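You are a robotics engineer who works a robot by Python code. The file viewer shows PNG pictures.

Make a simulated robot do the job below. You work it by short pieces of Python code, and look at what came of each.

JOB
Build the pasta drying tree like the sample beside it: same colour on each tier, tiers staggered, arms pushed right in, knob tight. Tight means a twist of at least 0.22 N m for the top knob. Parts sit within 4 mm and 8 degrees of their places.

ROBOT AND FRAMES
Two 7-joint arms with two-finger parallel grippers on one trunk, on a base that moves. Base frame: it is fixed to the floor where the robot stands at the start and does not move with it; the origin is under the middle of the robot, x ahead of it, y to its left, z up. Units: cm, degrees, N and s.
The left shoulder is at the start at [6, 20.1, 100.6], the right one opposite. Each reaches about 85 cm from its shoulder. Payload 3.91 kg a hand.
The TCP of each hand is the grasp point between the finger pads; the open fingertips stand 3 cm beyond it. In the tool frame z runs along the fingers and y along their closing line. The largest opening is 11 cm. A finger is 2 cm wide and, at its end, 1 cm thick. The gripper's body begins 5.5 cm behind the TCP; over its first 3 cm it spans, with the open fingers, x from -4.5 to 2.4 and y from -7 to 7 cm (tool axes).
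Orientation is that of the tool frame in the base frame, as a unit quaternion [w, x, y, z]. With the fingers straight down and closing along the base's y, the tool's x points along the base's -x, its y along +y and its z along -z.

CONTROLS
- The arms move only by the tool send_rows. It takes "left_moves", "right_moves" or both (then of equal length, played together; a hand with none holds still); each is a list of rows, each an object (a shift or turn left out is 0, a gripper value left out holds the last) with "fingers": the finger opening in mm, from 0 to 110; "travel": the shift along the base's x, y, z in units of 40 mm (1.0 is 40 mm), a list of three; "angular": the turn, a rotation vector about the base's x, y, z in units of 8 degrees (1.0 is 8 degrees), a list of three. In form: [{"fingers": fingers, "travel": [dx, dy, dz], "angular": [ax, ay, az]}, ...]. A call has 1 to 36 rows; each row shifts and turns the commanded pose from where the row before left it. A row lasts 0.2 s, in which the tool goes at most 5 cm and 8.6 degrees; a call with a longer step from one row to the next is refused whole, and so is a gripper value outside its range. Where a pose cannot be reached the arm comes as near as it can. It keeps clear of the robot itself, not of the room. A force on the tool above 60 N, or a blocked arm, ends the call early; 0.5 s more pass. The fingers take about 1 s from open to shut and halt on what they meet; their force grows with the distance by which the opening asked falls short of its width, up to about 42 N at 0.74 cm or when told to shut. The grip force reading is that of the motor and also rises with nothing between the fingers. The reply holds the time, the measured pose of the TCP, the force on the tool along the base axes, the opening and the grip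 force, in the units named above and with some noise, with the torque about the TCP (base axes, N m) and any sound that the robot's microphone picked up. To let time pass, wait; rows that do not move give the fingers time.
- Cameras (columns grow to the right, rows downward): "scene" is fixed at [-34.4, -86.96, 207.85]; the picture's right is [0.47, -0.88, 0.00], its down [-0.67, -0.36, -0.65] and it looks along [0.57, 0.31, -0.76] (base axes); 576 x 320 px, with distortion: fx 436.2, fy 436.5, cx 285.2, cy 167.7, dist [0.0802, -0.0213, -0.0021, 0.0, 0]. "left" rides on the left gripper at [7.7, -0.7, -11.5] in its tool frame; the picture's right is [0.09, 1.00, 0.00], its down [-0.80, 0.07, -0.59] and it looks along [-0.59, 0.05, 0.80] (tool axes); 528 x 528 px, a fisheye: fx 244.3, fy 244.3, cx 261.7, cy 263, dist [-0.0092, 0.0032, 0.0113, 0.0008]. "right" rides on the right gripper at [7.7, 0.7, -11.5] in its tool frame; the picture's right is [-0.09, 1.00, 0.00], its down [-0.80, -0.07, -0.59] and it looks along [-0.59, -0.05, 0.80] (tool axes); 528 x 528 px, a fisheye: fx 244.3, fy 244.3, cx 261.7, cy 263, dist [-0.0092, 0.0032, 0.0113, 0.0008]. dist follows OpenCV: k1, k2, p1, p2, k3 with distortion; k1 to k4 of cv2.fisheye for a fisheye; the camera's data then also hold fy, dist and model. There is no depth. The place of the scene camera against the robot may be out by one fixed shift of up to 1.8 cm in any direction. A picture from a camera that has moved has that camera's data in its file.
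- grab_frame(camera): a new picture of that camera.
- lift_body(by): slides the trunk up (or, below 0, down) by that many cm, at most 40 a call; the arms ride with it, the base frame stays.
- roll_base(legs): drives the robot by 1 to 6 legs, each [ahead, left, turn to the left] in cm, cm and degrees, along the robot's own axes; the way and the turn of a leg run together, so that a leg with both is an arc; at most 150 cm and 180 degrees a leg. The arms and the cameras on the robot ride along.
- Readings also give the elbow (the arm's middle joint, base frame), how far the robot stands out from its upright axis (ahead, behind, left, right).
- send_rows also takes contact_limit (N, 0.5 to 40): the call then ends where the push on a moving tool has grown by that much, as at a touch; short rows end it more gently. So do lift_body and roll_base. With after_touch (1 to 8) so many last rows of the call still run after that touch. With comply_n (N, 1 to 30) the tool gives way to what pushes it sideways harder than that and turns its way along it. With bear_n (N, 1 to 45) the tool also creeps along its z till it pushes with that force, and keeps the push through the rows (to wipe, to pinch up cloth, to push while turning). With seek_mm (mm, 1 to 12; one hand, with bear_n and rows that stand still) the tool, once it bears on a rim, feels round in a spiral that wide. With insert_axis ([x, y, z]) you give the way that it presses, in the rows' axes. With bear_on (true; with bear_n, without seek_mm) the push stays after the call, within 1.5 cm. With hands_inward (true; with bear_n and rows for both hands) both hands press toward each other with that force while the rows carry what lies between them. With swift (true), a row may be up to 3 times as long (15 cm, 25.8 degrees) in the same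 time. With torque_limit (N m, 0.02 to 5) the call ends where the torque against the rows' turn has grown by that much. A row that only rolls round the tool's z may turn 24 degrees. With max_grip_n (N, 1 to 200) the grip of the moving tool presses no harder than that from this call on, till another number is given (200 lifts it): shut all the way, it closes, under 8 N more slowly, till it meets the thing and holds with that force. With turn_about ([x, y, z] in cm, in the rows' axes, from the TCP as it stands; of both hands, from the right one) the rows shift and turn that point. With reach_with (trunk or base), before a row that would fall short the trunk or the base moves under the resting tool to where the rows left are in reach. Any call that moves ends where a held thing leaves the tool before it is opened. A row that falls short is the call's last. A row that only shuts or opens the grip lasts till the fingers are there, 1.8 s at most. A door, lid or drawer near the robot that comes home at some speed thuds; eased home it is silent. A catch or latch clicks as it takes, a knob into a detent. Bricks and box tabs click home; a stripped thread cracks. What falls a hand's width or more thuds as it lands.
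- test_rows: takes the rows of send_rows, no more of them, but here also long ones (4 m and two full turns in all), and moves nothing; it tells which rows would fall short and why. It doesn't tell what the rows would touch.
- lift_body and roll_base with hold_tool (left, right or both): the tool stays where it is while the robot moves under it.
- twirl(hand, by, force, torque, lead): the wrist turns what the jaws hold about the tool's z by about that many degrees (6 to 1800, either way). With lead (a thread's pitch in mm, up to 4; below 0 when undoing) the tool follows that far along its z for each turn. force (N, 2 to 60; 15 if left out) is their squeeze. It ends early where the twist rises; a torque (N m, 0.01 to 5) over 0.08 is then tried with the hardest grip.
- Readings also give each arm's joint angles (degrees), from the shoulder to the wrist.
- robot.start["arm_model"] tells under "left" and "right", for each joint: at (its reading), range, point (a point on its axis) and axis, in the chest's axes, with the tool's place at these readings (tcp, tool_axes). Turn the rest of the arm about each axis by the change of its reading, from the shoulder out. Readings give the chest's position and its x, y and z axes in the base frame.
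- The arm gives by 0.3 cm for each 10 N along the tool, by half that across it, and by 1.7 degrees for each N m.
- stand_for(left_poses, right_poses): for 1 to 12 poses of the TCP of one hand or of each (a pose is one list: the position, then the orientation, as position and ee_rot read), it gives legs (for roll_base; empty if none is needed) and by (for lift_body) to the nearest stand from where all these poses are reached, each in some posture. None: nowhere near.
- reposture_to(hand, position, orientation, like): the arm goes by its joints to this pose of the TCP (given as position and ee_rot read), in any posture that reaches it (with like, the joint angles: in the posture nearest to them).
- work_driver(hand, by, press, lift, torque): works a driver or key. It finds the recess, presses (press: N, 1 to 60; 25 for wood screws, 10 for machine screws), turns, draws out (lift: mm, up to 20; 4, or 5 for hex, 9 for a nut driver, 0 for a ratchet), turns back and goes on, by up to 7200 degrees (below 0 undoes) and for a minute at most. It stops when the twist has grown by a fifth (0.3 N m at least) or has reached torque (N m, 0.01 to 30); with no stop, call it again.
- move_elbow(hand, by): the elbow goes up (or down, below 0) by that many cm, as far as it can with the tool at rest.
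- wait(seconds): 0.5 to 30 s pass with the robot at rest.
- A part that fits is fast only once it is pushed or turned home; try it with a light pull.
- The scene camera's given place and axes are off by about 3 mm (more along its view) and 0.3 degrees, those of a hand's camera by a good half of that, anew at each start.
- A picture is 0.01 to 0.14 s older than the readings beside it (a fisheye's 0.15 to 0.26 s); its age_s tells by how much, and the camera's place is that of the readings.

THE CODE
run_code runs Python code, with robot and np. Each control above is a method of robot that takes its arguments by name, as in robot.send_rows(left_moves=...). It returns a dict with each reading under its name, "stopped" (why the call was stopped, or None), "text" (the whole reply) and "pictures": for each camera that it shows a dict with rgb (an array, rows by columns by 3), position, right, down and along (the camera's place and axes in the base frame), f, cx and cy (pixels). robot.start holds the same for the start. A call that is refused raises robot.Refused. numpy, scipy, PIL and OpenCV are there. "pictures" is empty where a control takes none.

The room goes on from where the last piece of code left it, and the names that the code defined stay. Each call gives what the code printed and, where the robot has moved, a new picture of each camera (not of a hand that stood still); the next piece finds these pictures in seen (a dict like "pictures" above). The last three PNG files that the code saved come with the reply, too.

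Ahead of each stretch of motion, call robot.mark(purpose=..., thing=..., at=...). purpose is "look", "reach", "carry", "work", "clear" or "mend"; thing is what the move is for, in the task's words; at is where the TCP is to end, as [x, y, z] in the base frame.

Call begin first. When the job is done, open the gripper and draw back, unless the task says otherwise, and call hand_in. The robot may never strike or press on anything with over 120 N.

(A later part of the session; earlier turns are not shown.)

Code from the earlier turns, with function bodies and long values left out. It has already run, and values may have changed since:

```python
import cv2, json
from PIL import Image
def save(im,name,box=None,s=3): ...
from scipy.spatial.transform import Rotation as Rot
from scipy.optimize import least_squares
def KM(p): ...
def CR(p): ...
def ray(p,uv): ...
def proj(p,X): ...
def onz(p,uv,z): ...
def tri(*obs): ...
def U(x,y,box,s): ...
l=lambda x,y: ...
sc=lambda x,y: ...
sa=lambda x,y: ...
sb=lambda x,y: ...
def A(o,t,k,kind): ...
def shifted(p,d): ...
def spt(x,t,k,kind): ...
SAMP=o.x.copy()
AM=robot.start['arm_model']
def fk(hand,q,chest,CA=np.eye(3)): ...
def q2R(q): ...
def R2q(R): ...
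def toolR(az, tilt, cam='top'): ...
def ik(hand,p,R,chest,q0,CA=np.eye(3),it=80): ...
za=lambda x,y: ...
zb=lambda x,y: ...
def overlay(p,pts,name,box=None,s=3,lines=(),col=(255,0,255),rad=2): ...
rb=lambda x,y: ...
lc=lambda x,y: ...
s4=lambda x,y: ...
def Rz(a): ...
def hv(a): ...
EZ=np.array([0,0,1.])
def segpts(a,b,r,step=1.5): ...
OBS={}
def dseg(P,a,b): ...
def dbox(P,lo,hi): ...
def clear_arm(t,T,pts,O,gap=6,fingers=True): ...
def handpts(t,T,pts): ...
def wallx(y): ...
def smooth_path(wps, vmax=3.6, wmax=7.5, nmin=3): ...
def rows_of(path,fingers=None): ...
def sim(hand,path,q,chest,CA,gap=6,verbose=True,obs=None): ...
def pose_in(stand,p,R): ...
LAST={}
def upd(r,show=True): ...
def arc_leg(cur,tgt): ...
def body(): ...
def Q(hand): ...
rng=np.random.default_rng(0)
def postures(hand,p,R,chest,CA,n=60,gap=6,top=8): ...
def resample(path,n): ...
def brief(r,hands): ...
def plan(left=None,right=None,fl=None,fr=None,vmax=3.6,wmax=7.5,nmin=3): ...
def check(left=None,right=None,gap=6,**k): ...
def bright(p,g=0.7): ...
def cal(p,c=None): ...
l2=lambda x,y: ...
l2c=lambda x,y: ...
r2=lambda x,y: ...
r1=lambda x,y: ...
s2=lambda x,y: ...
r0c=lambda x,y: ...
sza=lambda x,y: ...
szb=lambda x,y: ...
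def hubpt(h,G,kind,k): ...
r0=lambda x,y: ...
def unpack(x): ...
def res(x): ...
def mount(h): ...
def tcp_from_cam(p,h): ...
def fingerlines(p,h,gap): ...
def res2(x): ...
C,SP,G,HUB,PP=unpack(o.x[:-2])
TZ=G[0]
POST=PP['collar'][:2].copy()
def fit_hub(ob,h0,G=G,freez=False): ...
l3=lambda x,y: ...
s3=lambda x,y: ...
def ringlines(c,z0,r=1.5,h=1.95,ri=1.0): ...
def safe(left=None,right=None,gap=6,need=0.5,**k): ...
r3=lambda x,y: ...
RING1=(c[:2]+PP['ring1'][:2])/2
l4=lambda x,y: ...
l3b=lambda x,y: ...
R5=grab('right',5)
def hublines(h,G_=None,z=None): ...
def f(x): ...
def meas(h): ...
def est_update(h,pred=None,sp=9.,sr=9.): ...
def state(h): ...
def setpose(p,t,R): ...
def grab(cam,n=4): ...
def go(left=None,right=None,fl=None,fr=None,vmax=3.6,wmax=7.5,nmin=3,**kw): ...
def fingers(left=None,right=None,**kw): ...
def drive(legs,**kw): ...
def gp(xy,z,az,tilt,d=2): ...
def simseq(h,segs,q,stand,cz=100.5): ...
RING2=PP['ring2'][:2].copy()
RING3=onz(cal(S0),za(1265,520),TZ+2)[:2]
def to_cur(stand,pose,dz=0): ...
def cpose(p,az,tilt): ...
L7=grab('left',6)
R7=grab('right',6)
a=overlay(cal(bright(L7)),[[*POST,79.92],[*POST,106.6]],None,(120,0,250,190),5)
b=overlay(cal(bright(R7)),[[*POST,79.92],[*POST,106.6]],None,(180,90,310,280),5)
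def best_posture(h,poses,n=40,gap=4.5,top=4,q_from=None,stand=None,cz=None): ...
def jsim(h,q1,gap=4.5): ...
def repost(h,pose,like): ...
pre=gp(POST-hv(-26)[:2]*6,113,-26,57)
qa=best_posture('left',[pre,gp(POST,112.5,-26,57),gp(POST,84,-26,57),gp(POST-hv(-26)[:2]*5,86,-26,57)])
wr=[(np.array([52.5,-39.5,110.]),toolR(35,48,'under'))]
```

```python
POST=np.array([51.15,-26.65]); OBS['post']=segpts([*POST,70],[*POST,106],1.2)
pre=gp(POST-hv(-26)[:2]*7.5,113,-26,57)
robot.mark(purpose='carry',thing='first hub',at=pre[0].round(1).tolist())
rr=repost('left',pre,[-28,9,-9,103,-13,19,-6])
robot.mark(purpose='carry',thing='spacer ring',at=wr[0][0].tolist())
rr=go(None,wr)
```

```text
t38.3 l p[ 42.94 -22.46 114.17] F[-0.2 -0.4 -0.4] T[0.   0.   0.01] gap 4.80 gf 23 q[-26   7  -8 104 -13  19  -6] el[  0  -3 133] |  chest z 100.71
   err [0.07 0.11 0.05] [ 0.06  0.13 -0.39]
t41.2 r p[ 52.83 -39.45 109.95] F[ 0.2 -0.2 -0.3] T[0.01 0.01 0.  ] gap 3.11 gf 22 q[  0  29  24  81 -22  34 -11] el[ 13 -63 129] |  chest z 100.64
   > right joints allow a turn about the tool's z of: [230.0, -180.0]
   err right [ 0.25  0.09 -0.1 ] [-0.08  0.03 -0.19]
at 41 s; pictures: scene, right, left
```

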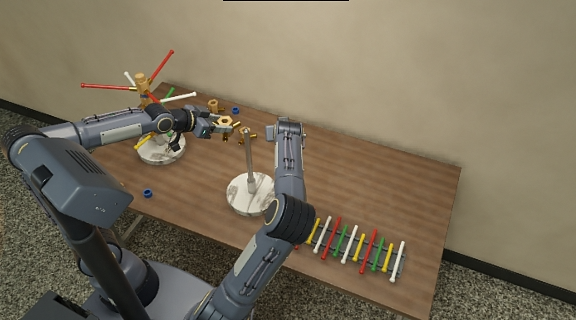

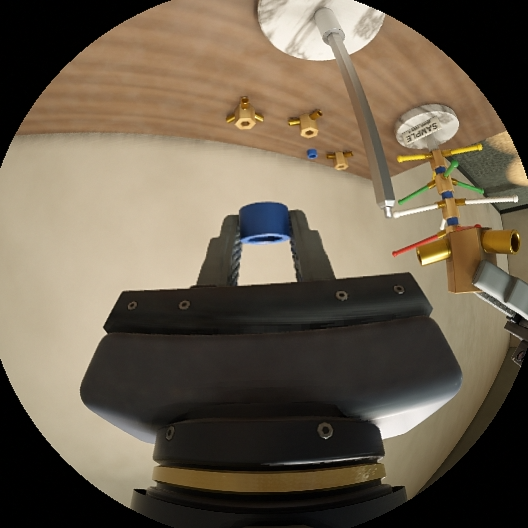

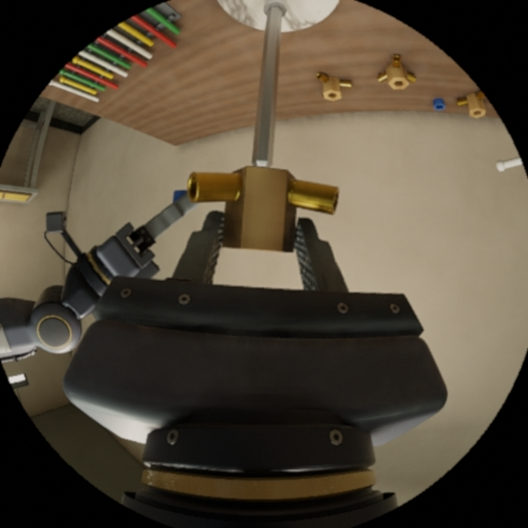

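```python
L8=grab('left',8); R8=grab('right',8)
def sample_img(p,X):
    sh=X.shape[:-1]; uv=proj(p,X.reshape(-1,3)).astype(np.float32)
    return cv2.remap(p['rgb'],uv[:,0].reshape(sh),uv[:,1].reshape(sh),cv2.INTER_CUBIC)
def elev(p,c,z0,z1,w=3,res=60):
    # view of the vertical plane through c facing the camera; columns: to the viewer's right
    p=cal(p); d=np.r_[np.array(c)-p['position'][:2],0]; d/=np.linalg.norm(d); e=np.cross(d,EZ)
    u=np.arange(-w,w+1e-6,1/res); z=np.arange(z1,z0-1e-6,-1/res)
    X=np.r_[c,0]+u[None,:,None]*e+z[:,None,None]*EZ
    return sample_img(p,X),u,z,np.degrees(np.arctan2(-d[1],-d[0]))%360,e,np.linalg.norm(np.array(c)-p['position'][:2])
ims=[]
for p in(L8,R8):
    im,u,z,az,e,D=elev(bright(p),POST,88,109,2.5,50); print(az,D); ims.append(im)
    g=im.astype(float)
    for za_,zb_ in((100,103.5),(94,98),(88,92)):
        pr=g[(z>za_)&(z<zb_)].mean(0); d=np.linalg.norm(np.gradient(pr,axis=0),axis=1)
        pk=[i for i in range(1,len(d)-1) if d[i]>d[i-1] and d[i]>=d[i+1] and d[i]>1.0]
        print('  ',za_,[(round(float(u[i]+0.02*(d[i-1]-d[i+1])/(2*(d[i-1]-2*d[i]+d[i+1]))),3),round(float(d[i]),1)) for i in pk])
Image.fromarray(np.hstack(ims)).save('a.png')
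save(bright(R8)['rgb'],'b.png',(370,185,528,310),9)
save(bright(L8,.6)['rgb'],'c.png',(175,145,350,265),8)
```

```text
154.80883069040652 23.028102305514768
   100 [(-1.005, 4.8), (-0.763, 1.2), (-0.51, 4.7), (0.467, 1.6), (0.733, 1.0), (1.002, 6.2)]
   94 [(-1.005, 4.1), (-0.6, 1.5), (-0.556, 1.5), (0.999, 2.6)]
   88 [(-1.012, 3.1), (-0.969, 3.2), (-0.536, 3.3), (0.582, 3.1), (1.023, 4.0)]
243.6603715810027 22.547402254444595
   100 [(-2.174, 1.2), (-1.992, 1.0), (-1.749, 2.2), (-0.593, 7.6), (-0.449, 1.4), (0.156, 1.0), (0.307, 6.8), (0.461, 1.5), (1.25, 1.5)]
   94 [(-0.761, 1.6), (-0.597, 9.7), (-0.436, 1.8), (0.292, 2.4), (0.42, 1.3), (1.226, 6.4)]
   88 [(-0.606, 6.8), (-0.417, 2.5), (0.153, 1.6), (0.341, 4.7), (0.535, 1.2), (1.215, 6.2)]
at 41 s; pictures: a.png, b.png, c.png
```

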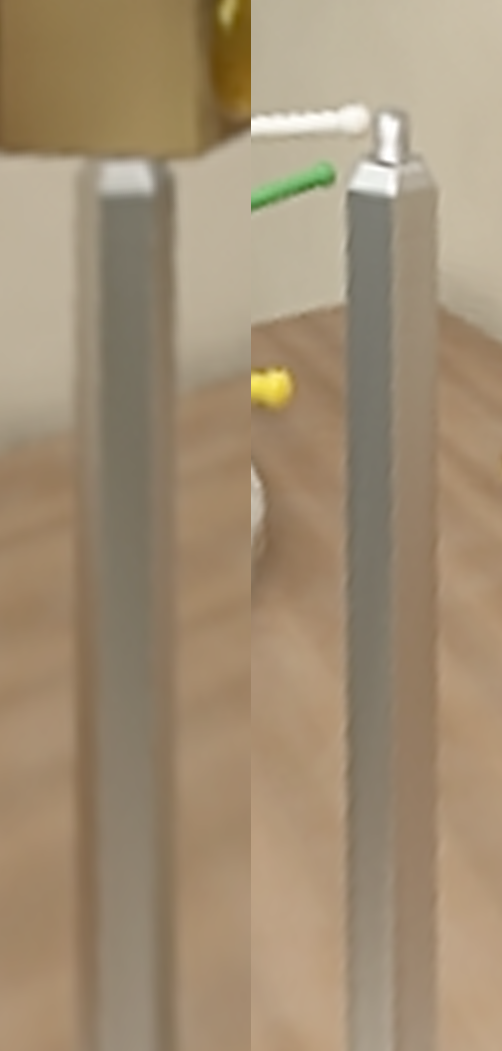

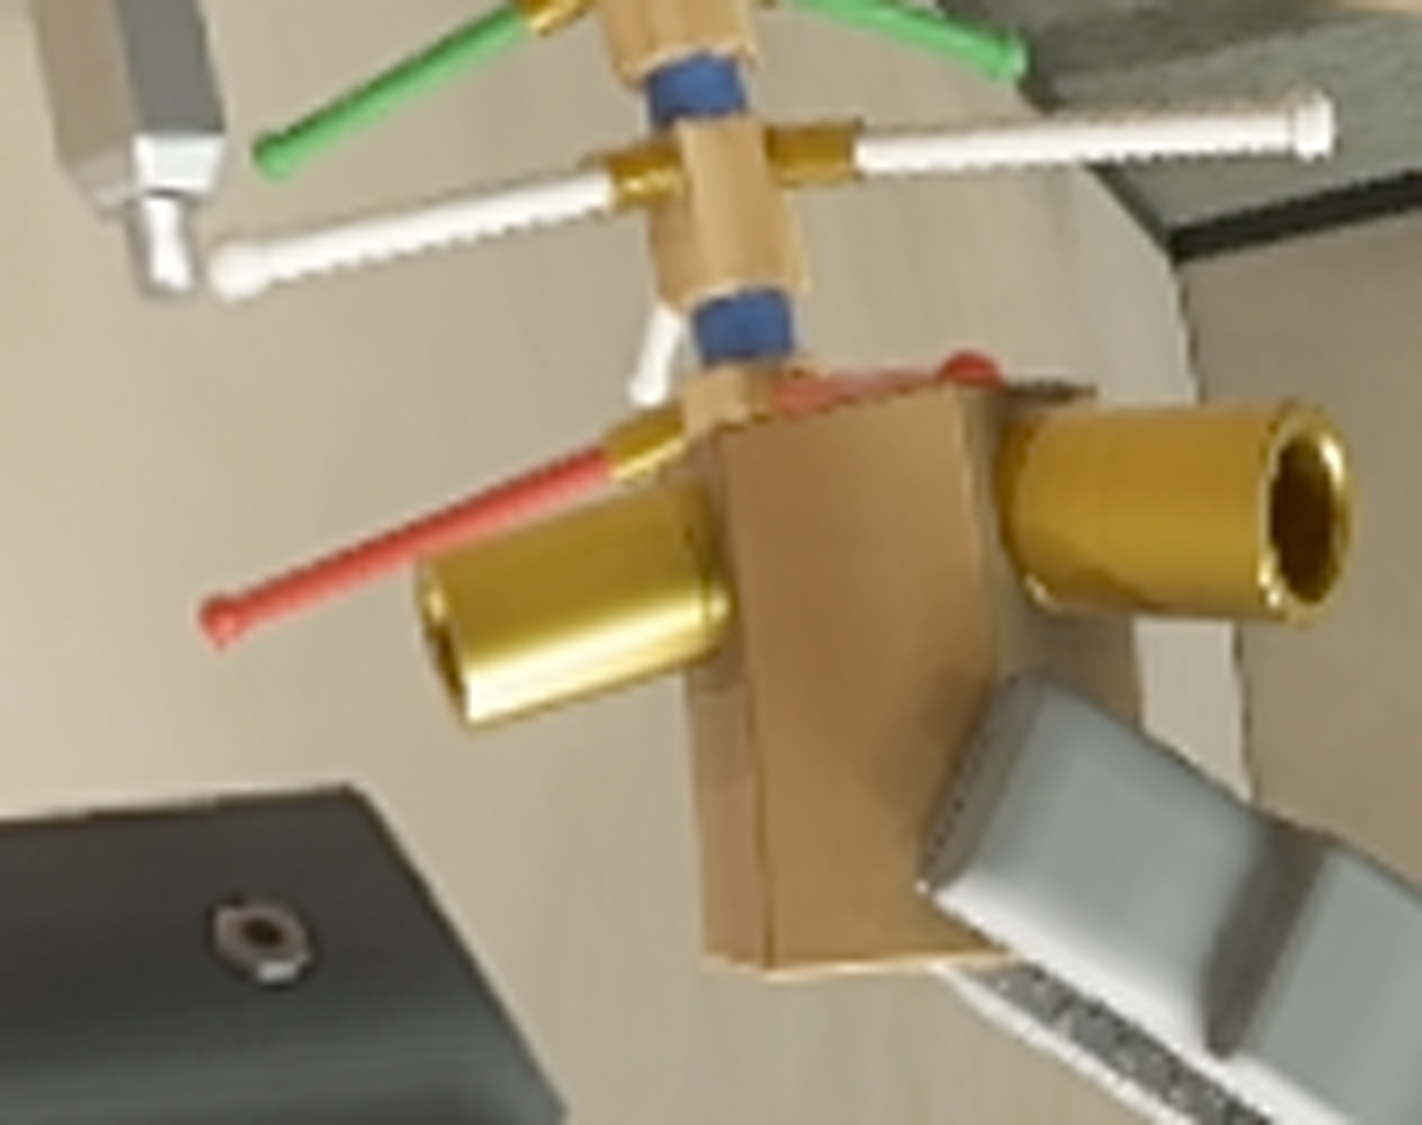

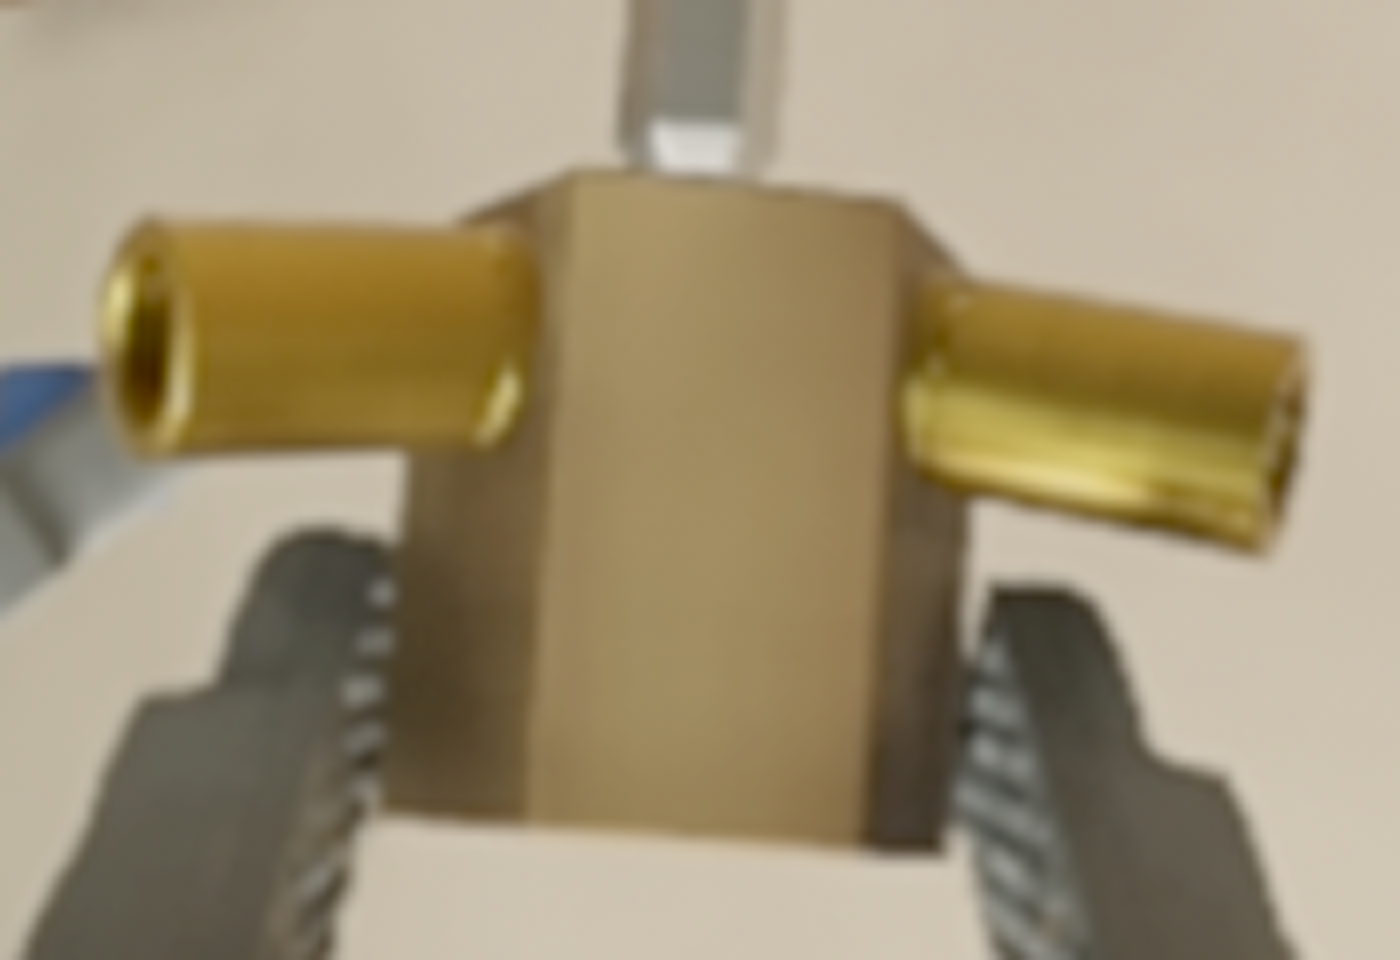

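```python
l8=lambda x,y:(L8,U(x,y,(175,145),8)); r8=lambda x,y:(R8,U(x,y,(370,185),9))
def hubloc(G_,kind,k): return hubpt([0,0,0],np.r_[0,G_],kind,k)
def hubw(x,G_,kind,k): return x[:3]+Rot.from_rotvec(np.radians([x[4],x[5],0])).as_matrix()@Rz(x[3])@hubloc(G_,kind,k)
ob8=[('m',0,l8(143,338)),('m',2,l8(1286,441)),('vb',-1,l8(578,167)),('vb',-2,l8(899,201)),('vt',-1,l8(527,819)),('vt',-2,l8(864,845)),('vt',0,l8(372,808)),('vt',-3,l8(947,854)),
('m',0,r8(1306,513)),('m',1,r8(443,646)),('vb',1,r8(724,430)),('vb',0,r8(960,385)),('vb',-1,r8(1098,388)),('vt',1,r8(770,966)),('vt',2,r8(706,953))]
def f(x): return np.r_[np.concatenate([proj(cal(p) if p is L8 else shifted(cal(p),x[10:13]),hubw(x,x[6:10],kind,k))[0]-uv for kind,k,(p,uv) in ob8]),x[10:13]/0.3]
o=least_squares(f,[44.8,-23.4,108.8,212,0,0,4.9,4.2,.7,5,0,0,0],loss='soft_l1'); print(o.x,o.fun,np.sqrt(np.diag(np.linalg.inv(o.jac.T@o.jac)))*.4,sep='\n'); XH=o.x.copy()
t,R=state('left'); print('in tool',R.T@(XH[:3]-t),'tool az',np.degrees(np.arctan2(R[1,2],R[0,2])),'tilt',np.degrees(np.arccos(-R[2,2])),'y z',R[2,1])
```

```text
[ 44.94 -23.55 109.04 209.52  -0.15   0.24   4.86   4.18   0.72   4.95  -0.07  -0.02   0.02]
[-0.19 -0.4  -0.24  0.33  0.13  0.01  0.09  0.06  0.16  0.21 -0.43 -0.19  0.13  0.4   0.39 -0.46  0.38  0.12  0.39 -0.18 -0.74  0.04 -0.34 -0.03
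  0.13  0.05  0.17  0.14 -0.04 -0.13 -0.22 -0.08  0.07]
[0.07 0.03 0.03 0.47 0.22 0.21 0.03 0.03 0.02 0.03 0.07 0.12 0.02]
in tool [ 3.04 -0.02  4.64] tool az -26.331713463200344 tilt 56.879597120664116 y z -0.0001192684644027837
at 41 s; pictures: none, as the robot has not moved
```

```python
PY=34.2; POST=np.array([51.38,-26.77])
HL=R.T@(XH[:3]-t); Rl=Rz(214.2-XH[3])@R
def at(pt,Rr,loc): return (np.array(pt,float)-Rr@loc,Rr)
robot.mark(purpose='carry',thing='first hub',at=at([*POST,80],Rl,HL)[0].round(1).tolist())
rr=go([at([*POST,108.6],Rl,HL),at([*POST,106.3],Rl,HL)],vmax=2)
def edges(p,c,zr,w=3.2,th=1.0):
    im,u,z,az,e,D=elev(bright(p),c,zr[0],zr[1],w,50); pr=im.astype(float).mean(0); d=np.linalg.norm(np.gradient(pr,axis=0),axis=1)
    pk=[i for i in range(1,len(d)-1) if d[i]>d[i-1] and d[i]>=d[i+1] and d[i]>th]
    return [(round(float(u[i]+0.02*(d[i-1]-d[i+1])/(2*(d[i-1]-2*d[i]+d[i+1]))),2),round(float(d[i]),1)) for i in pk]
def elevpair(ps,c,z0,z1,w=3.2,res=70,name='a.png',marks=(-2.42,-2.09,-1.03,-.9,0,.9,1.03,2.09,2.42)):
    ims=[]
    for p in ps:
        im,u,z,az,e,D=elev(bright(p),c,z0,z1,w,res); im=im.copy(); print(p['cam'],'az %.1f D %.1f'%(az,D))
        for m in marks: im[::8,int(round((m+w)*res))]=(255,0,255)
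        for zz in range(int(np.ceil(z0)),int(z1)+1):
            y=min(len(z)-1,int(round((z1-zz)*res))); im[y,:25]=(255,0,255); cv2.putText(im,str(zz),(2,y-3),0,.45,(255,0,255),1)
        ims.append(im)
    Image.fromarray(np.hstack(ims)).save(name)
L9=grab('left',5); R9=grab('right',5)
elevpair([L9,R9],POST,101,113,5.2,65)
for p in(L9,R9): print(edges(p,POST,(102,104)),edges(p,POST,(108.7,109.3)),sep='\n')
```

```text
t43.1 l p[ 49.09 -25.98 111.26] F[-0.4  0.6 -0.1] T[ 0.    0.02 -0.01] gap 4.80 gf 22 q[-35  21 -16  97 -23  14  10] el[  6  -8 132] |  chest z 100.63
   > left joints allow a turn about the tool's z of: [220.0, -240.0]
   err left [-0.14 -0.1  -0.12] [-0.12 -0.25  0.28]
left az 160.5 D 16.1
right az 243.0 D 22.5
[(-1.1, 7.4), (-0.91, 1.2), (-0.73, 9.5), (0.31, 1.7), (0.44, 1.1), (0.76, 1.0), (0.94, 15.4)]
[(-3.17, 3.8), (-2.75, 1.1), (-2.71, 1.4), (-2.62, 1.3), (-2.47, 20.7), (-2.27, 24.5), (-2.08, 3.8), (-2.03, 2.8), (-1.89, 1.1), (-1.54, 8.0), (-0.6, 1.0), (1.25, 7.0), (1.53, 1.9), (1.89, 1.6), (1.93, 1.9), (1.99, 1.5), (2.45, 7.5), (2.63, 5.9), (2.92, 1.8), (2.97, 1.7)]
[(-1.1, 1.5), (-0.93, 14.8), (-0.77, 1.9), (-0.16, 1.7), (-0.01, 9.5), (0.15, 1.7), (0.91, 3.7)]
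[(-3.16, 1.5), (-3.07, 1.6), (-2.93, 1.2), (-2.85, 3.5), (-2.69, 6.6), (-2.64, 6.5), (-2.53, 4.7), (-2.41, 2.4), (-2.2, 4.9), (-1.88, 1.4), (-1.61, 1.7), (-1.57, 1.7), (-1.16, 1.4), (-1.07, 1.6), (-1.01, 1.3), (-0.89, 1.8), (-0.77, 2.3), (-0.64, 2.1), (-0.57, 2.1), (0.02, 1.8), (0.15, 1.3), (0.22, 1.3), (0.33, 2.0), (0.52, 4.1), (0.71, 1.7), (0.8, 1.6), (0.88, 2.0), (0.99, 1.2), (1.1, 1.9), (2.07, 1.9), (2.27, 23.2), (2.44, 2.2)]
at 43 s; pictures: scene, left, a.png
```

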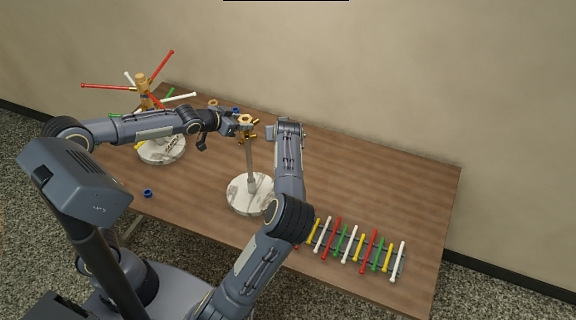

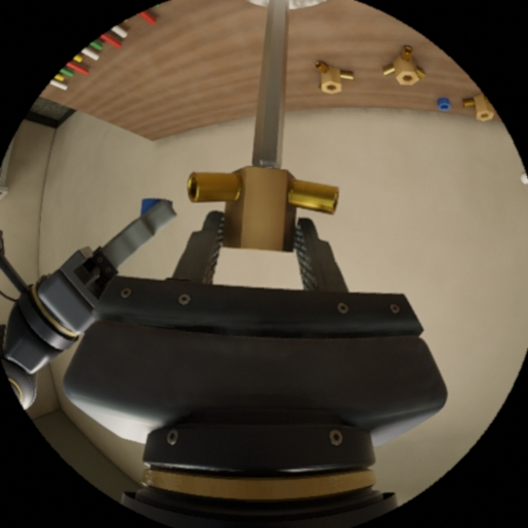

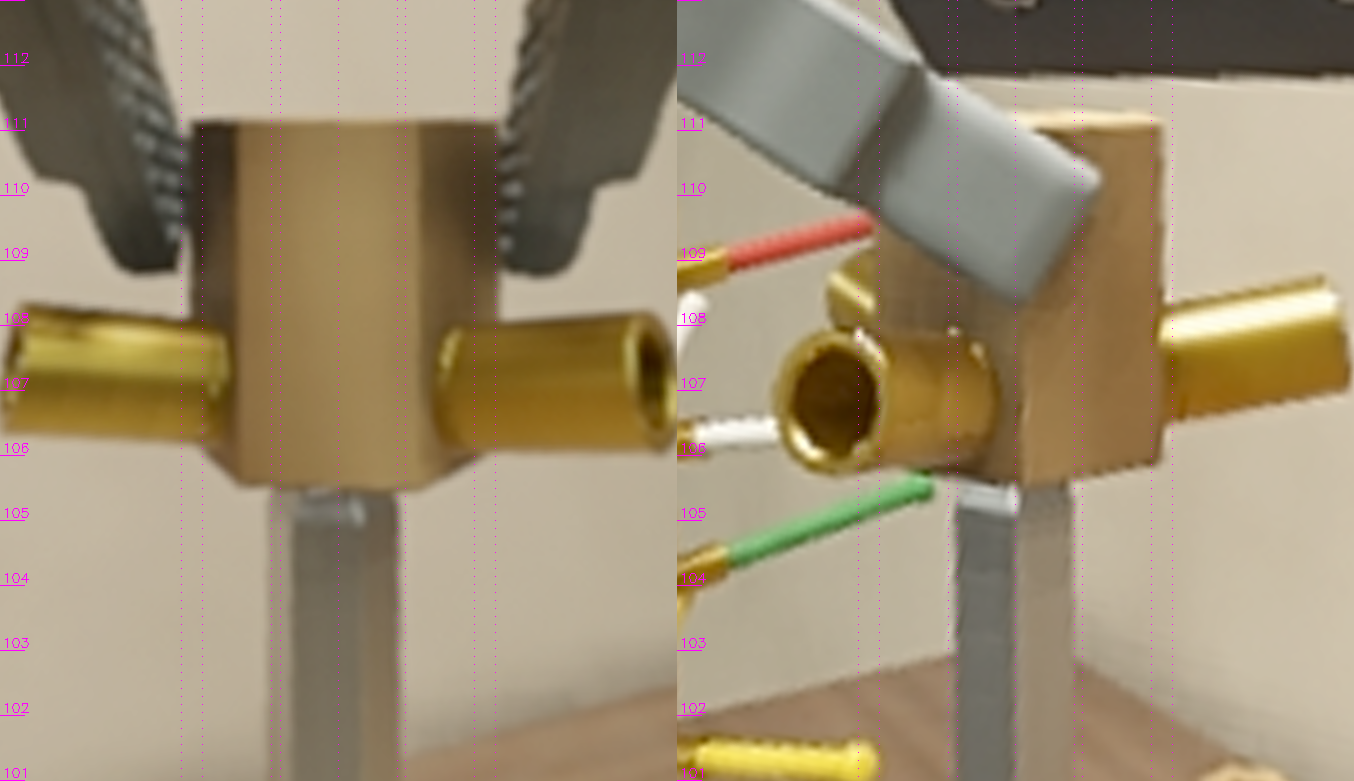

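```python
t,R=state('left')
rr=go([(t+[0,0.19,-0.2],R),(t+[0,0.19,-5],R)],vmax=0.5,contact_limit=6)
```

```text
t46.0 l p[ 49.22 -25.87 106.38] F[ 2.6 -2.7  0.6] T[ 0.   -0.02 -0.07] gap 4.80 gf 22 q[-35  24 -20 102 -24   4  12] el[  7  -9 132] |  chest z 100.64
   > left joints allow a turn about the tool's z of: [230.0, -250.0]
   err left [ 0.   -0.15  0.03] [-0.13 -0.3   0.11]
at 46 s; pictures: scene, left
```

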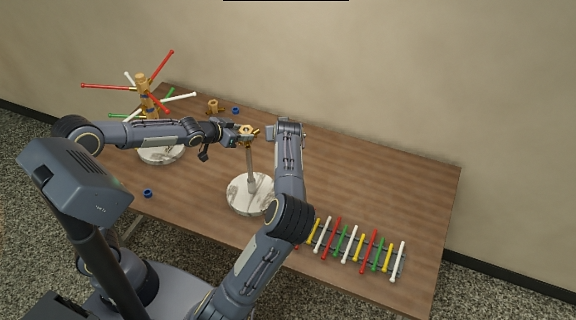

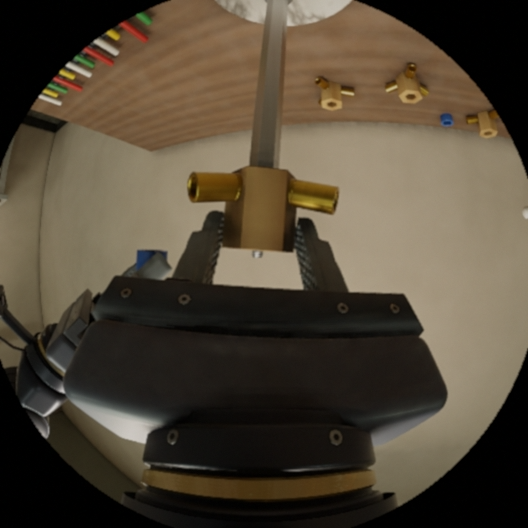

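```python
t,R=state('left'); hb=t+R@HL; print(hb)
d=np.array([0.04,-0.04,0])
rr=go([(t+d+[0,0,-1],R),(t+d+[0,0,79.6-hb[2]],R)],vmax=0.9,contact_limit=7)
t,R=state('left'); print(t+R@HL)
```

```text
[ 51.32 -26.72 101.25]
t55.7 l p[ 49.26 -25.88  85.11] F[-1.9 -1.8 -0.3] T[-0.03  0.02 -0.07] gap 4.80 gf 23 q[-29  53 -26 109 -17 -32   9] el[ 20 -17 125] |  chest z 100.63
   > left joints allow a turn about the tool's z of: [270.0, -320.0]
   > stopped in row 26 (left hand): the force on the tool changed by as much as was asked; the commanded pose now lies on the row's line, as far along as the tool got
   at left [ 49.35 -25.87  85.1 ] short [-0.08 -0.04 -0.43]
[ 51.44 -26.71  80.03]
at 56 s; pictures: scene, left
```

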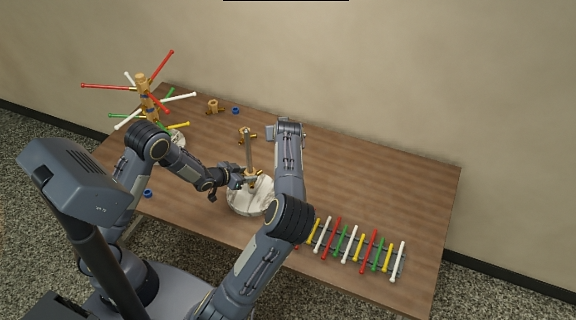

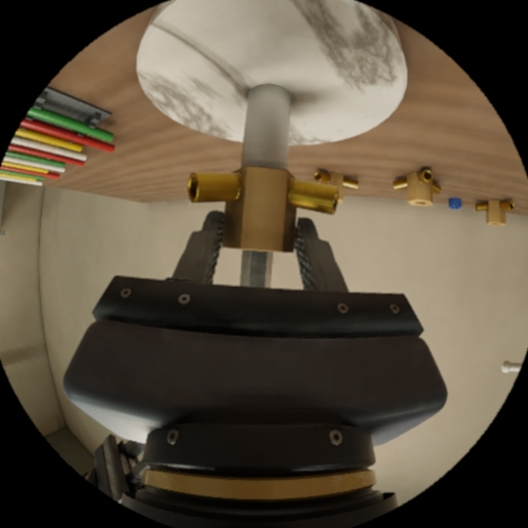

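```python
Z0=79.9
def hub_obs(tier,yaw):
    zb=Z0+7*tier; o=[segpts([*POST,zb+1],[*POST,zb+3],2.3)]
    for k in range(3): o.append(segpts([*POST,zb+.7],np.r_[POST,zb+1.5]+hv(yaw+120*k)*4.4,.9))
    return np.vstack(o)
RR_=R5['R']; RLoc=RR_.T@(np.r_[RING1,TZ]-R5['tcp']); RLoc[1]=0; print(RLoc)
t,R=state('left'); Rr=toolR(55,48,'under')
wl=[(t-hv(-22)*5+[0,0,1.5],R),gp([38,-8],86,5,50),gp(RING2-hv(22)[:2]*3,77,22,48)]
wr=[at([*POST,109],Rr,RLoc),at([*POST,107.3],Rr,RLoc)]
robot.mark(purpose='clear',thing='first hub',at=(t-hv(-22)*5).round(1).tolist())
rr=fingers(left=68)
if safe(wl,wr,gap=6.8,need=-0.1):
    robot.mark(purpose='carry',thing='spacer ring',at=at([*POST,85],Rr,RLoc)[0].round(1).tolist())
    rr=go(wl,wr,vmax=3.2)
    R10=grab('right',5); L10=grab('left',5); elevpair([R10],POST,101,112,4,80,marks=(-1.6,0,1.6))
    print(edges(R10,POST,(102,104)),edges(R10,POST,(107.6,108.0)),sep='\n')
```

```text
[1.24 0.   3.04]
t56.4 l p[ 49.4  -26.    84.96] F[-0.3  0.4  0.6] T[0.02 0.01 0.01] gap 6.77 gf 0 q[-29  53 -26 109 -17 -32   9] el[ 20 -17 124] |  chest z 100.63
   > left_mean force: [-0.66, -0.68, 0.1]
   > right_mean force: [-0.01, -0.17, 0.25]
   > left joints allow a turn about the tool's z of: [270.0, -320.0]
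left 14 rows ikerr 0.0 margin 14 {'sample': (13.4, 'fing', 8), 'post': (2.2, 'fing', 0), 'table': (7.4, '', 14)} q [  4.  45. -44. 135. -21. -56.  14.] el [ 20.  -2. 122.]
right 14 rows ikerr 0.0 margin 71 {'post': (1.9, 'fing', 9)} q [ -4.  39.  33.  73. -20.  41. -24.] el [ 18. -60. 126.]
t60.2 l p[28.33  7.78 78.31] F[ 0.1 -0.5 -0.2] T[-0.01 -0.03  0.  ] gap 6.77 gf 0 q[  4  45 -44 136 -21 -56  14] el[ 20  -2 122] | r p[ 50.64 -27.74 110.14] F[-0.4  0.7  0.2] T[0.   0.   0.02] gap 3.11 gf 23 q[ -4  38  32  73 -19  41 -23] el[ 17 -60 126] |  chest z 100.62
   > left joints allow a turn about the tool's z of: [260.0, -320.0]
   > right joints allow a turn about the tool's z of: [230.0, -170.0]
   err left [-0.15 -0.03  0.02] [-0.13  0.09 -0.03]
   err right [ 0.02  0.16 -0.1 ] [-0.25  0.07 -0.28]
right az 232.6 D 15.1
[(-1.03, 2.2), (-0.87, 12.0), (-0.75, 1.6), (0.03, 1.1), (0.13, 9.1), (0.29, 1.4), (0.88, 2.9), (1.21, 1.1), (1.47, 4.5), (2.15, 2.9), (2.2, 4.1), (2.26, 3.7), (2.34, 2.7), (2.46, 2.0), (2.84, 3.3), (2.95, 4.4)]
[(-2.69, 23.1), (-2.5, 2.3), (-2.17, 5.0), (-1.93, 1.8), (-1.76, 4.5), (-1.62, 11.3), (-1.36, 1.4), (-1.29, 1.6), (-0.37, 1.0), (0.94, 1.3), (0.99, 1.1), (1.08, 1.1), (1.12, 1.1), (1.21, 1.3), (1.27, 1.7), (1.33, 1.7), (1.4, 2.5), (1.48, 11.3), (1.56, 10.5), (1.7, 1.6), (1.9, 2.9), (1.97, 2.1), (2.18, 1.1), (2.3, 3.7), (2.36, 5.4), (2.43, 6.6), (2.55, 20.5), (2.75, 1.6)]
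at 60 s; pictures: scene, right, left, a.png
```

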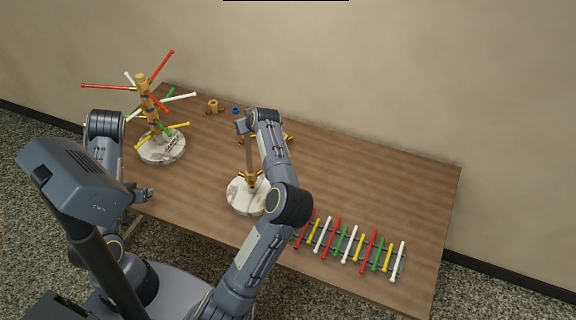

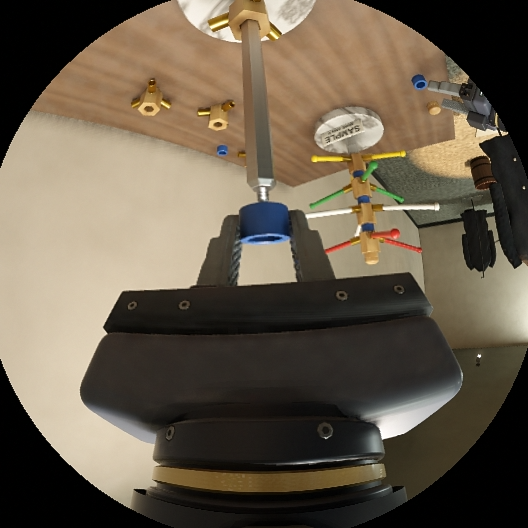

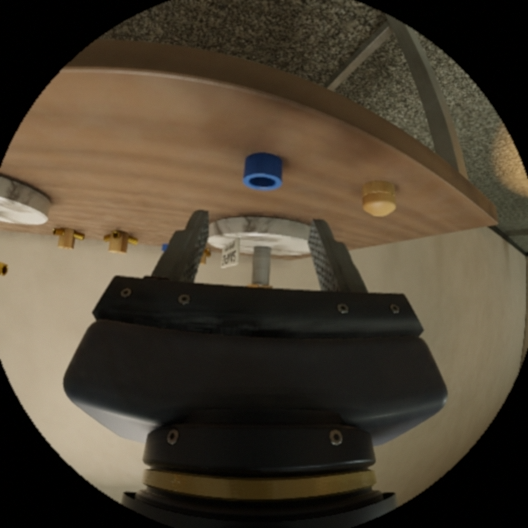

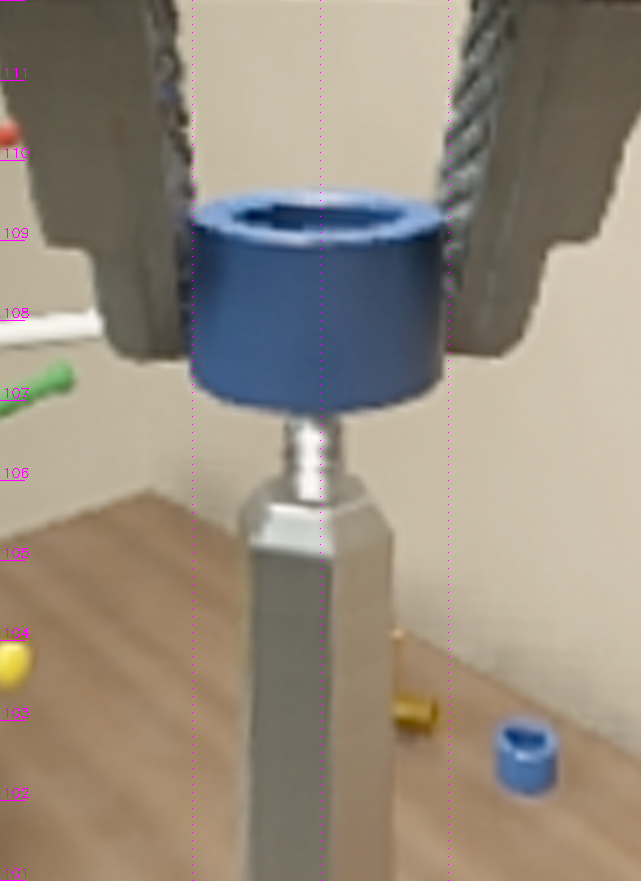

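```python
def slide(h,loc,zend,first=4,shift=(0,0,0),lim=6):
    t,R=state(h); t=t+np.array(shift); k={h:[(t+[0,0,-0.3],R),(t+[0,0,-first],R)]}
    r=go(**k,vmax=0.5,contact_limit=lim)
    if r['stopped']: return r
    F=np.array(r[h+'_wrist_force']); d=np.r_[np.where(np.abs(F[:2])>1.2,F[:2]*0.018,0),0]
    t,R=state(h); b=t+R@loc
    r=go(**{h:[(t+d+[0,0,-1],R),(t+d+[0,0,zend-0.3-b[2]],R)]},vmax=0.9,contact_limit=lim)
    t,R=state(h); print('bottom at',t+R@loc,'expected',zend); return r
rr=slide('right',RLoc,Z0+5,shift=(-0.02,0.02,0))
```

```text
t62.5 r p[ 50.45 -27.86 106.36] F[ 0.7  0.  -0.7] T[ 0.   -0.03  0.01] gap 3.11 gf 23 q[ -2  40  32  78 -20  35 -24] el[ 18 -61 125] |  chest z 100.62
   > right joints allow a turn about the tool's z of: [240.0, -170.0]
   err right [-0.17 -0.02  0.21] [-0.03  0.02 -0.08]
t70.6 r p[ 50.65 -27.8   87.79] F[-0.2 -0.2  0.6] T[-0.04 -0.03  0.02] gap 3.11 gf 23 q[  2  55  25  88 -25  10 -28] el[ 24 -60 118] |  chest z 100.62
   > right joints allow a turn about the tool's z of: [280.0, -180.0]
   err right [0.12 0.03 0.19] [ 0.05 -0.1  -0.04]
bottom at [ 51.38 -26.63  84.74] expected 84.9
at 71 s; pictures: scene, right
```

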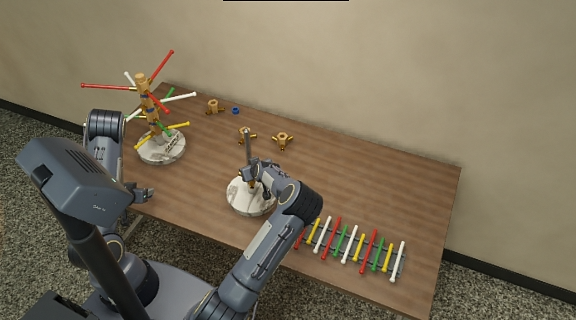

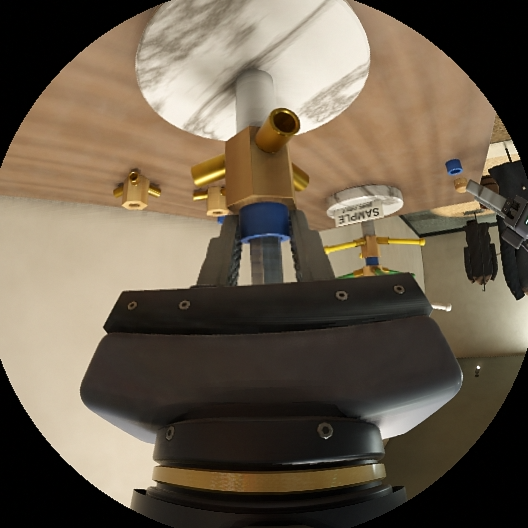

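```python
R11=grab('right',5)
overlay(cal(bright(L10)),[],'a.png',(225,135,305,205),10,ringlines(RING2,TZ,1.6,2.0,1.1))
for stand,cz in[((8,-33,0),100.6),((8,-33,0),110),((14,-36,0),104)]:
    print(stand,cz)
    for az in(-30,-55,-75):
        print(' ring az',az); best_posture('left',[gp(POST,110,az,48),gp(POST,93.6,az,48),gp(POST-hv(az)[:2]*5,96,az,48)],n=14,top=1,stand=stand,cz=cz)
    for az in(4,-56):
        print(' hub c az',az); best_posture('left',[gp(POST,113,az,42),gp(POST,98,az,42),gp(POST-hv(az)[:2]*5,100,az,42)],n=14,top=1,stand=stand,cz=cz)
    for az in(31,-29):
        print(' pick c az',az); best_posture('left',[gp(HUB['c'][:2]-hv(az)[:2]*4,80,az,42),gp(HUB['c'],73.8,az,42)],n=14,top=1,stand=stand,cz=cz)
    print(' pick d');best_posture('right',[gp(HUB['d'][:2]-hv(58)[:2]*4,80,58,50),gp(HUB['d'],73.8,58,50)],n=14,top=1,stand=stand,cz=cz)
```

```text
(8, -33, 0) 100.6
 ring az -30
  s-5 [-68  -4 -36 117 -32  31  17] -> [-92   8 -77 141 -28  -4  10] mg 11 (1.1, 'body') jump 14
 ring az -55
  s12 [ 11   0  28 111  18  40 -54] -> [ 35   7  37 130  43  23 -96] mg 22 (1.1, 'body') jump 8
 ring az -75
  s25 [  8   7  21 101  25  57 -76] -> [  22   15   19  117   33   44 -104] mg 35 (1.2, 'body') jump 5
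 hub c az 4
  s17 [-74   7 -29 105 -48  59  63] -> [-78  12 -32 129 -63  44  92] mg 23 (1.8, 'body') jump 7
 hub c az -56
  s23 [ -1   1  21 102   7  51 -42] -> [ 11   1  18 123  23  33 -70] mg 29 (1.8, 'body') jump 6
 pick c az 31
  s38 [ -6  55  -2  87  85 -37 -70] -> [ -1  66  -4  75  83 -33 -70] mg 52 (5.5, 'fore') jump 4
 pick c az -29
  s29 [-16  66 -60  83 -81 -52  70] -> [-11  75 -56  72 -77 -48  71] mg 43 (0.6, 'fore') jump 4
 pick d
  s39 [  2  76  23  53   1  26 -65] -> [ -2  90  24  36   1  29 -67] mg 28 (14.1, 'fore') jump 7
(8, -33, 0) 110
 ring az -30
  s-3 [-59   5 -37 129 -40   9  24] -> [-57  37 -53 146 -34 -41  20] mg 6 (1.1, 'body') jump 11
 ring az -55
  s9 [ 20   8  33 122  25  23 -69] -> [ 50  33  50 134  23   0 -93] mg 18 (1.1, 'body') jump 8
 ring az -75
  s23 [ 38  20  52 112  13  40 -76] -> [ 48  37  47 120   5  25 -91] mg 32 (1.2, 'body') jump 5
 hub c az 4
  s10 [-105   33  -80  118  -14   28   42] -> [-99  49 -67 137  -6   2  51] mg 15 (1.8, 'body') jump 7
 hub c az -56
  s11 [ 31   8  51 115   3  34 -44] -> [ 46  21  52 131  -8  13 -52] mg 21 (1.8, 'body') jump 10
 pick c az 31
  s39 [ -9  69 -13  82  76 -30 -52] -> [ -3  80 -13  68  78 -27 -57] mg 38 (4.6, 'fore') jump 6
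 pick c az -29
  s22 [  17   62   -7   78 -106  -20   59] -> [  16   75   -8   64 -107  -20   64] mg 43 (-0.5, 'fore') jump 6
 pick d
  s14 [  3  87  20  46  13  24 -80] -> [ -3 106  19  16  13  34 -78] mg 12 (11.9, 'fore') jump 12
(14, -36, 0) 104
 ring az -30
 ring az -55
  s-1 [-109  -46  -59  124  -54   55    9] -> [-93 -54 -77 142 -70  38   1] mg 10 (1.1, 'body') jump 8
 ring az -75
  s13 [ 16  -3  21 116  32  57 -88] -> [  28   10   14  128   39   44 -121] mg 23 (1.2, 'body') jump 7
 hub c az 4
  s1 [ 55 -49  67 120  21  44   5] -> [ 52 -52  82 142  31  22   8] mg 10 (1.9, 'body') jump 8
 hub c az -56
  s7 [  1 -10  16 116  16  49 -52] -> [  7  -7   4 136  32  33 -88] mg 16 (1.8, 'body') jump 9
 pick c az 31
  s41 [  7  53   8 101  64 -44 -55] -> [ 11  64   7  89  59 -40 -54] mg 51 (5.5, 'up') jump 4
 pick c az -29
  s29 [  7  50 -25  93 -93 -32  51] -> [  9  61 -22  84 -88 -30  48] mg 57 (0.6, 'fore') jump 4
 pick d
  s42 [  2  75  24  69   1  12 -64] -> [  0  88  25  54   0  14 -66] mg 30 (16.3, 'body') jump 6
at 71 s; pictures: a.png
```

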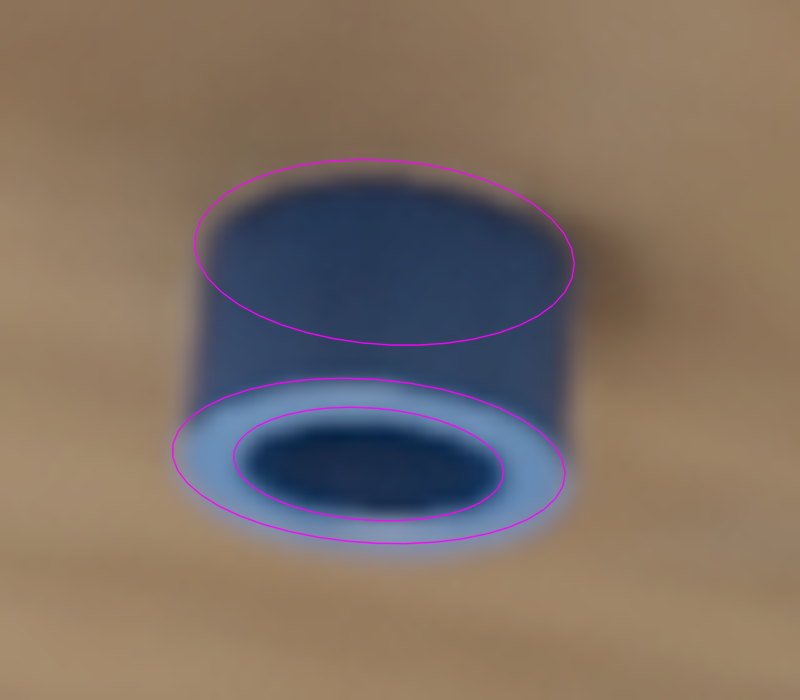

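```python
OBS['hubs']=hub_obs(0,214.2)
c=onz(cal(L10),U(374,470,(225,135),10),TZ+2.0); print(c); RING2=(c[:2]*0.6+RING2*0.4)
t,R=state('right')
robot.mark(purpose='clear',thing='spacer ring',at=(t-hv(55)*6).round(1).tolist())
rr=fingers(right=62)
wl=[gp(RING2-hv(22)[:2]*0.8,TZ+3.6,22,48),gp(RING2,TZ+1.75,22,48)]
wr=[(t-hv(55)*5+[0,0,1],R),(np.array([50,-43,90.]),toolR(57,50,'under'))]
if safe(wl,wr,gap=6.2,need=0.5):
    robot.mark(purpose='reach',thing='second spacer ring',at=wl[-1][0].round(1).tolist())
    rr=go(wl,wr,vmax=2.2)
    L11=grab('left',4); overlay(cal(bright(L11)),[],'a.png',(200,180,330,270),8,ringlines(RING2,TZ,1.6,2.0,1.1))
```

```text
[32.78  9.54 71.82]
t71.3 r p[ 50.68 -27.77  87.61] F[0.  0.9 0.4] T[-0.02 -0.01 -0.03] gap 6.21 gf 0 q[  2  55  25  88 -25  10 -28] el[ 24 -60 119] |  chest z 100.62
   > left_mean force: [-0.04, -0.2, 0.15]
   > right_mean force: [0.0, 0.04, 1.41]
   > right joints allow a turn about the tool's z of: [280.0, -180.0]
left 7 rows ikerr 0.0 margin 17 {'sample': (14.5, 'fing', 3), 'table': (2.0, '', 7)} q [  8.  57. -39. 126. -17. -57.  16.] el [ 24.  -2. 117.]
right 7 rows ikerr 0.0 margin 56 {'post': (1.2, 'body', 0), 'hubs': (1.3, 'fing', 0)} q [ 35.  52.  48.  92. -25.  24. -48.] el [ 19. -74. 115.]
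t73.8 l p[31.52  9.03 72.95] F[-0.5 -0.1  0. ] T[ 0.   -0.03 -0.02] gap 6.77 gf 0 q[  9  56 -39 126 -18 -57  16] el[ 24  -2 117] | r p[ 49.92 -43.07  90.09] F[-0.6 -0.5  0. ] T[-0.01  0.01 -0.02] gap 6.21 gf 0 q[ 35  51  48  93 -25  24 -48] el[ 18 -74 115] |  chest z 100.62
   > left joints allow a turn about the tool's z of: [260.0, -310.0]
   > right joints allow a turn about the tool's z of: [290.0, -150.0]
   err left [0.18 0.02 0.03] [-0.17  0.12  0.  ]
   err right [-0.11 -0.06  0.12] [-0.15  0.02 -0.1 ]
at 74 s; pictures: scene, right, left, a.png
```

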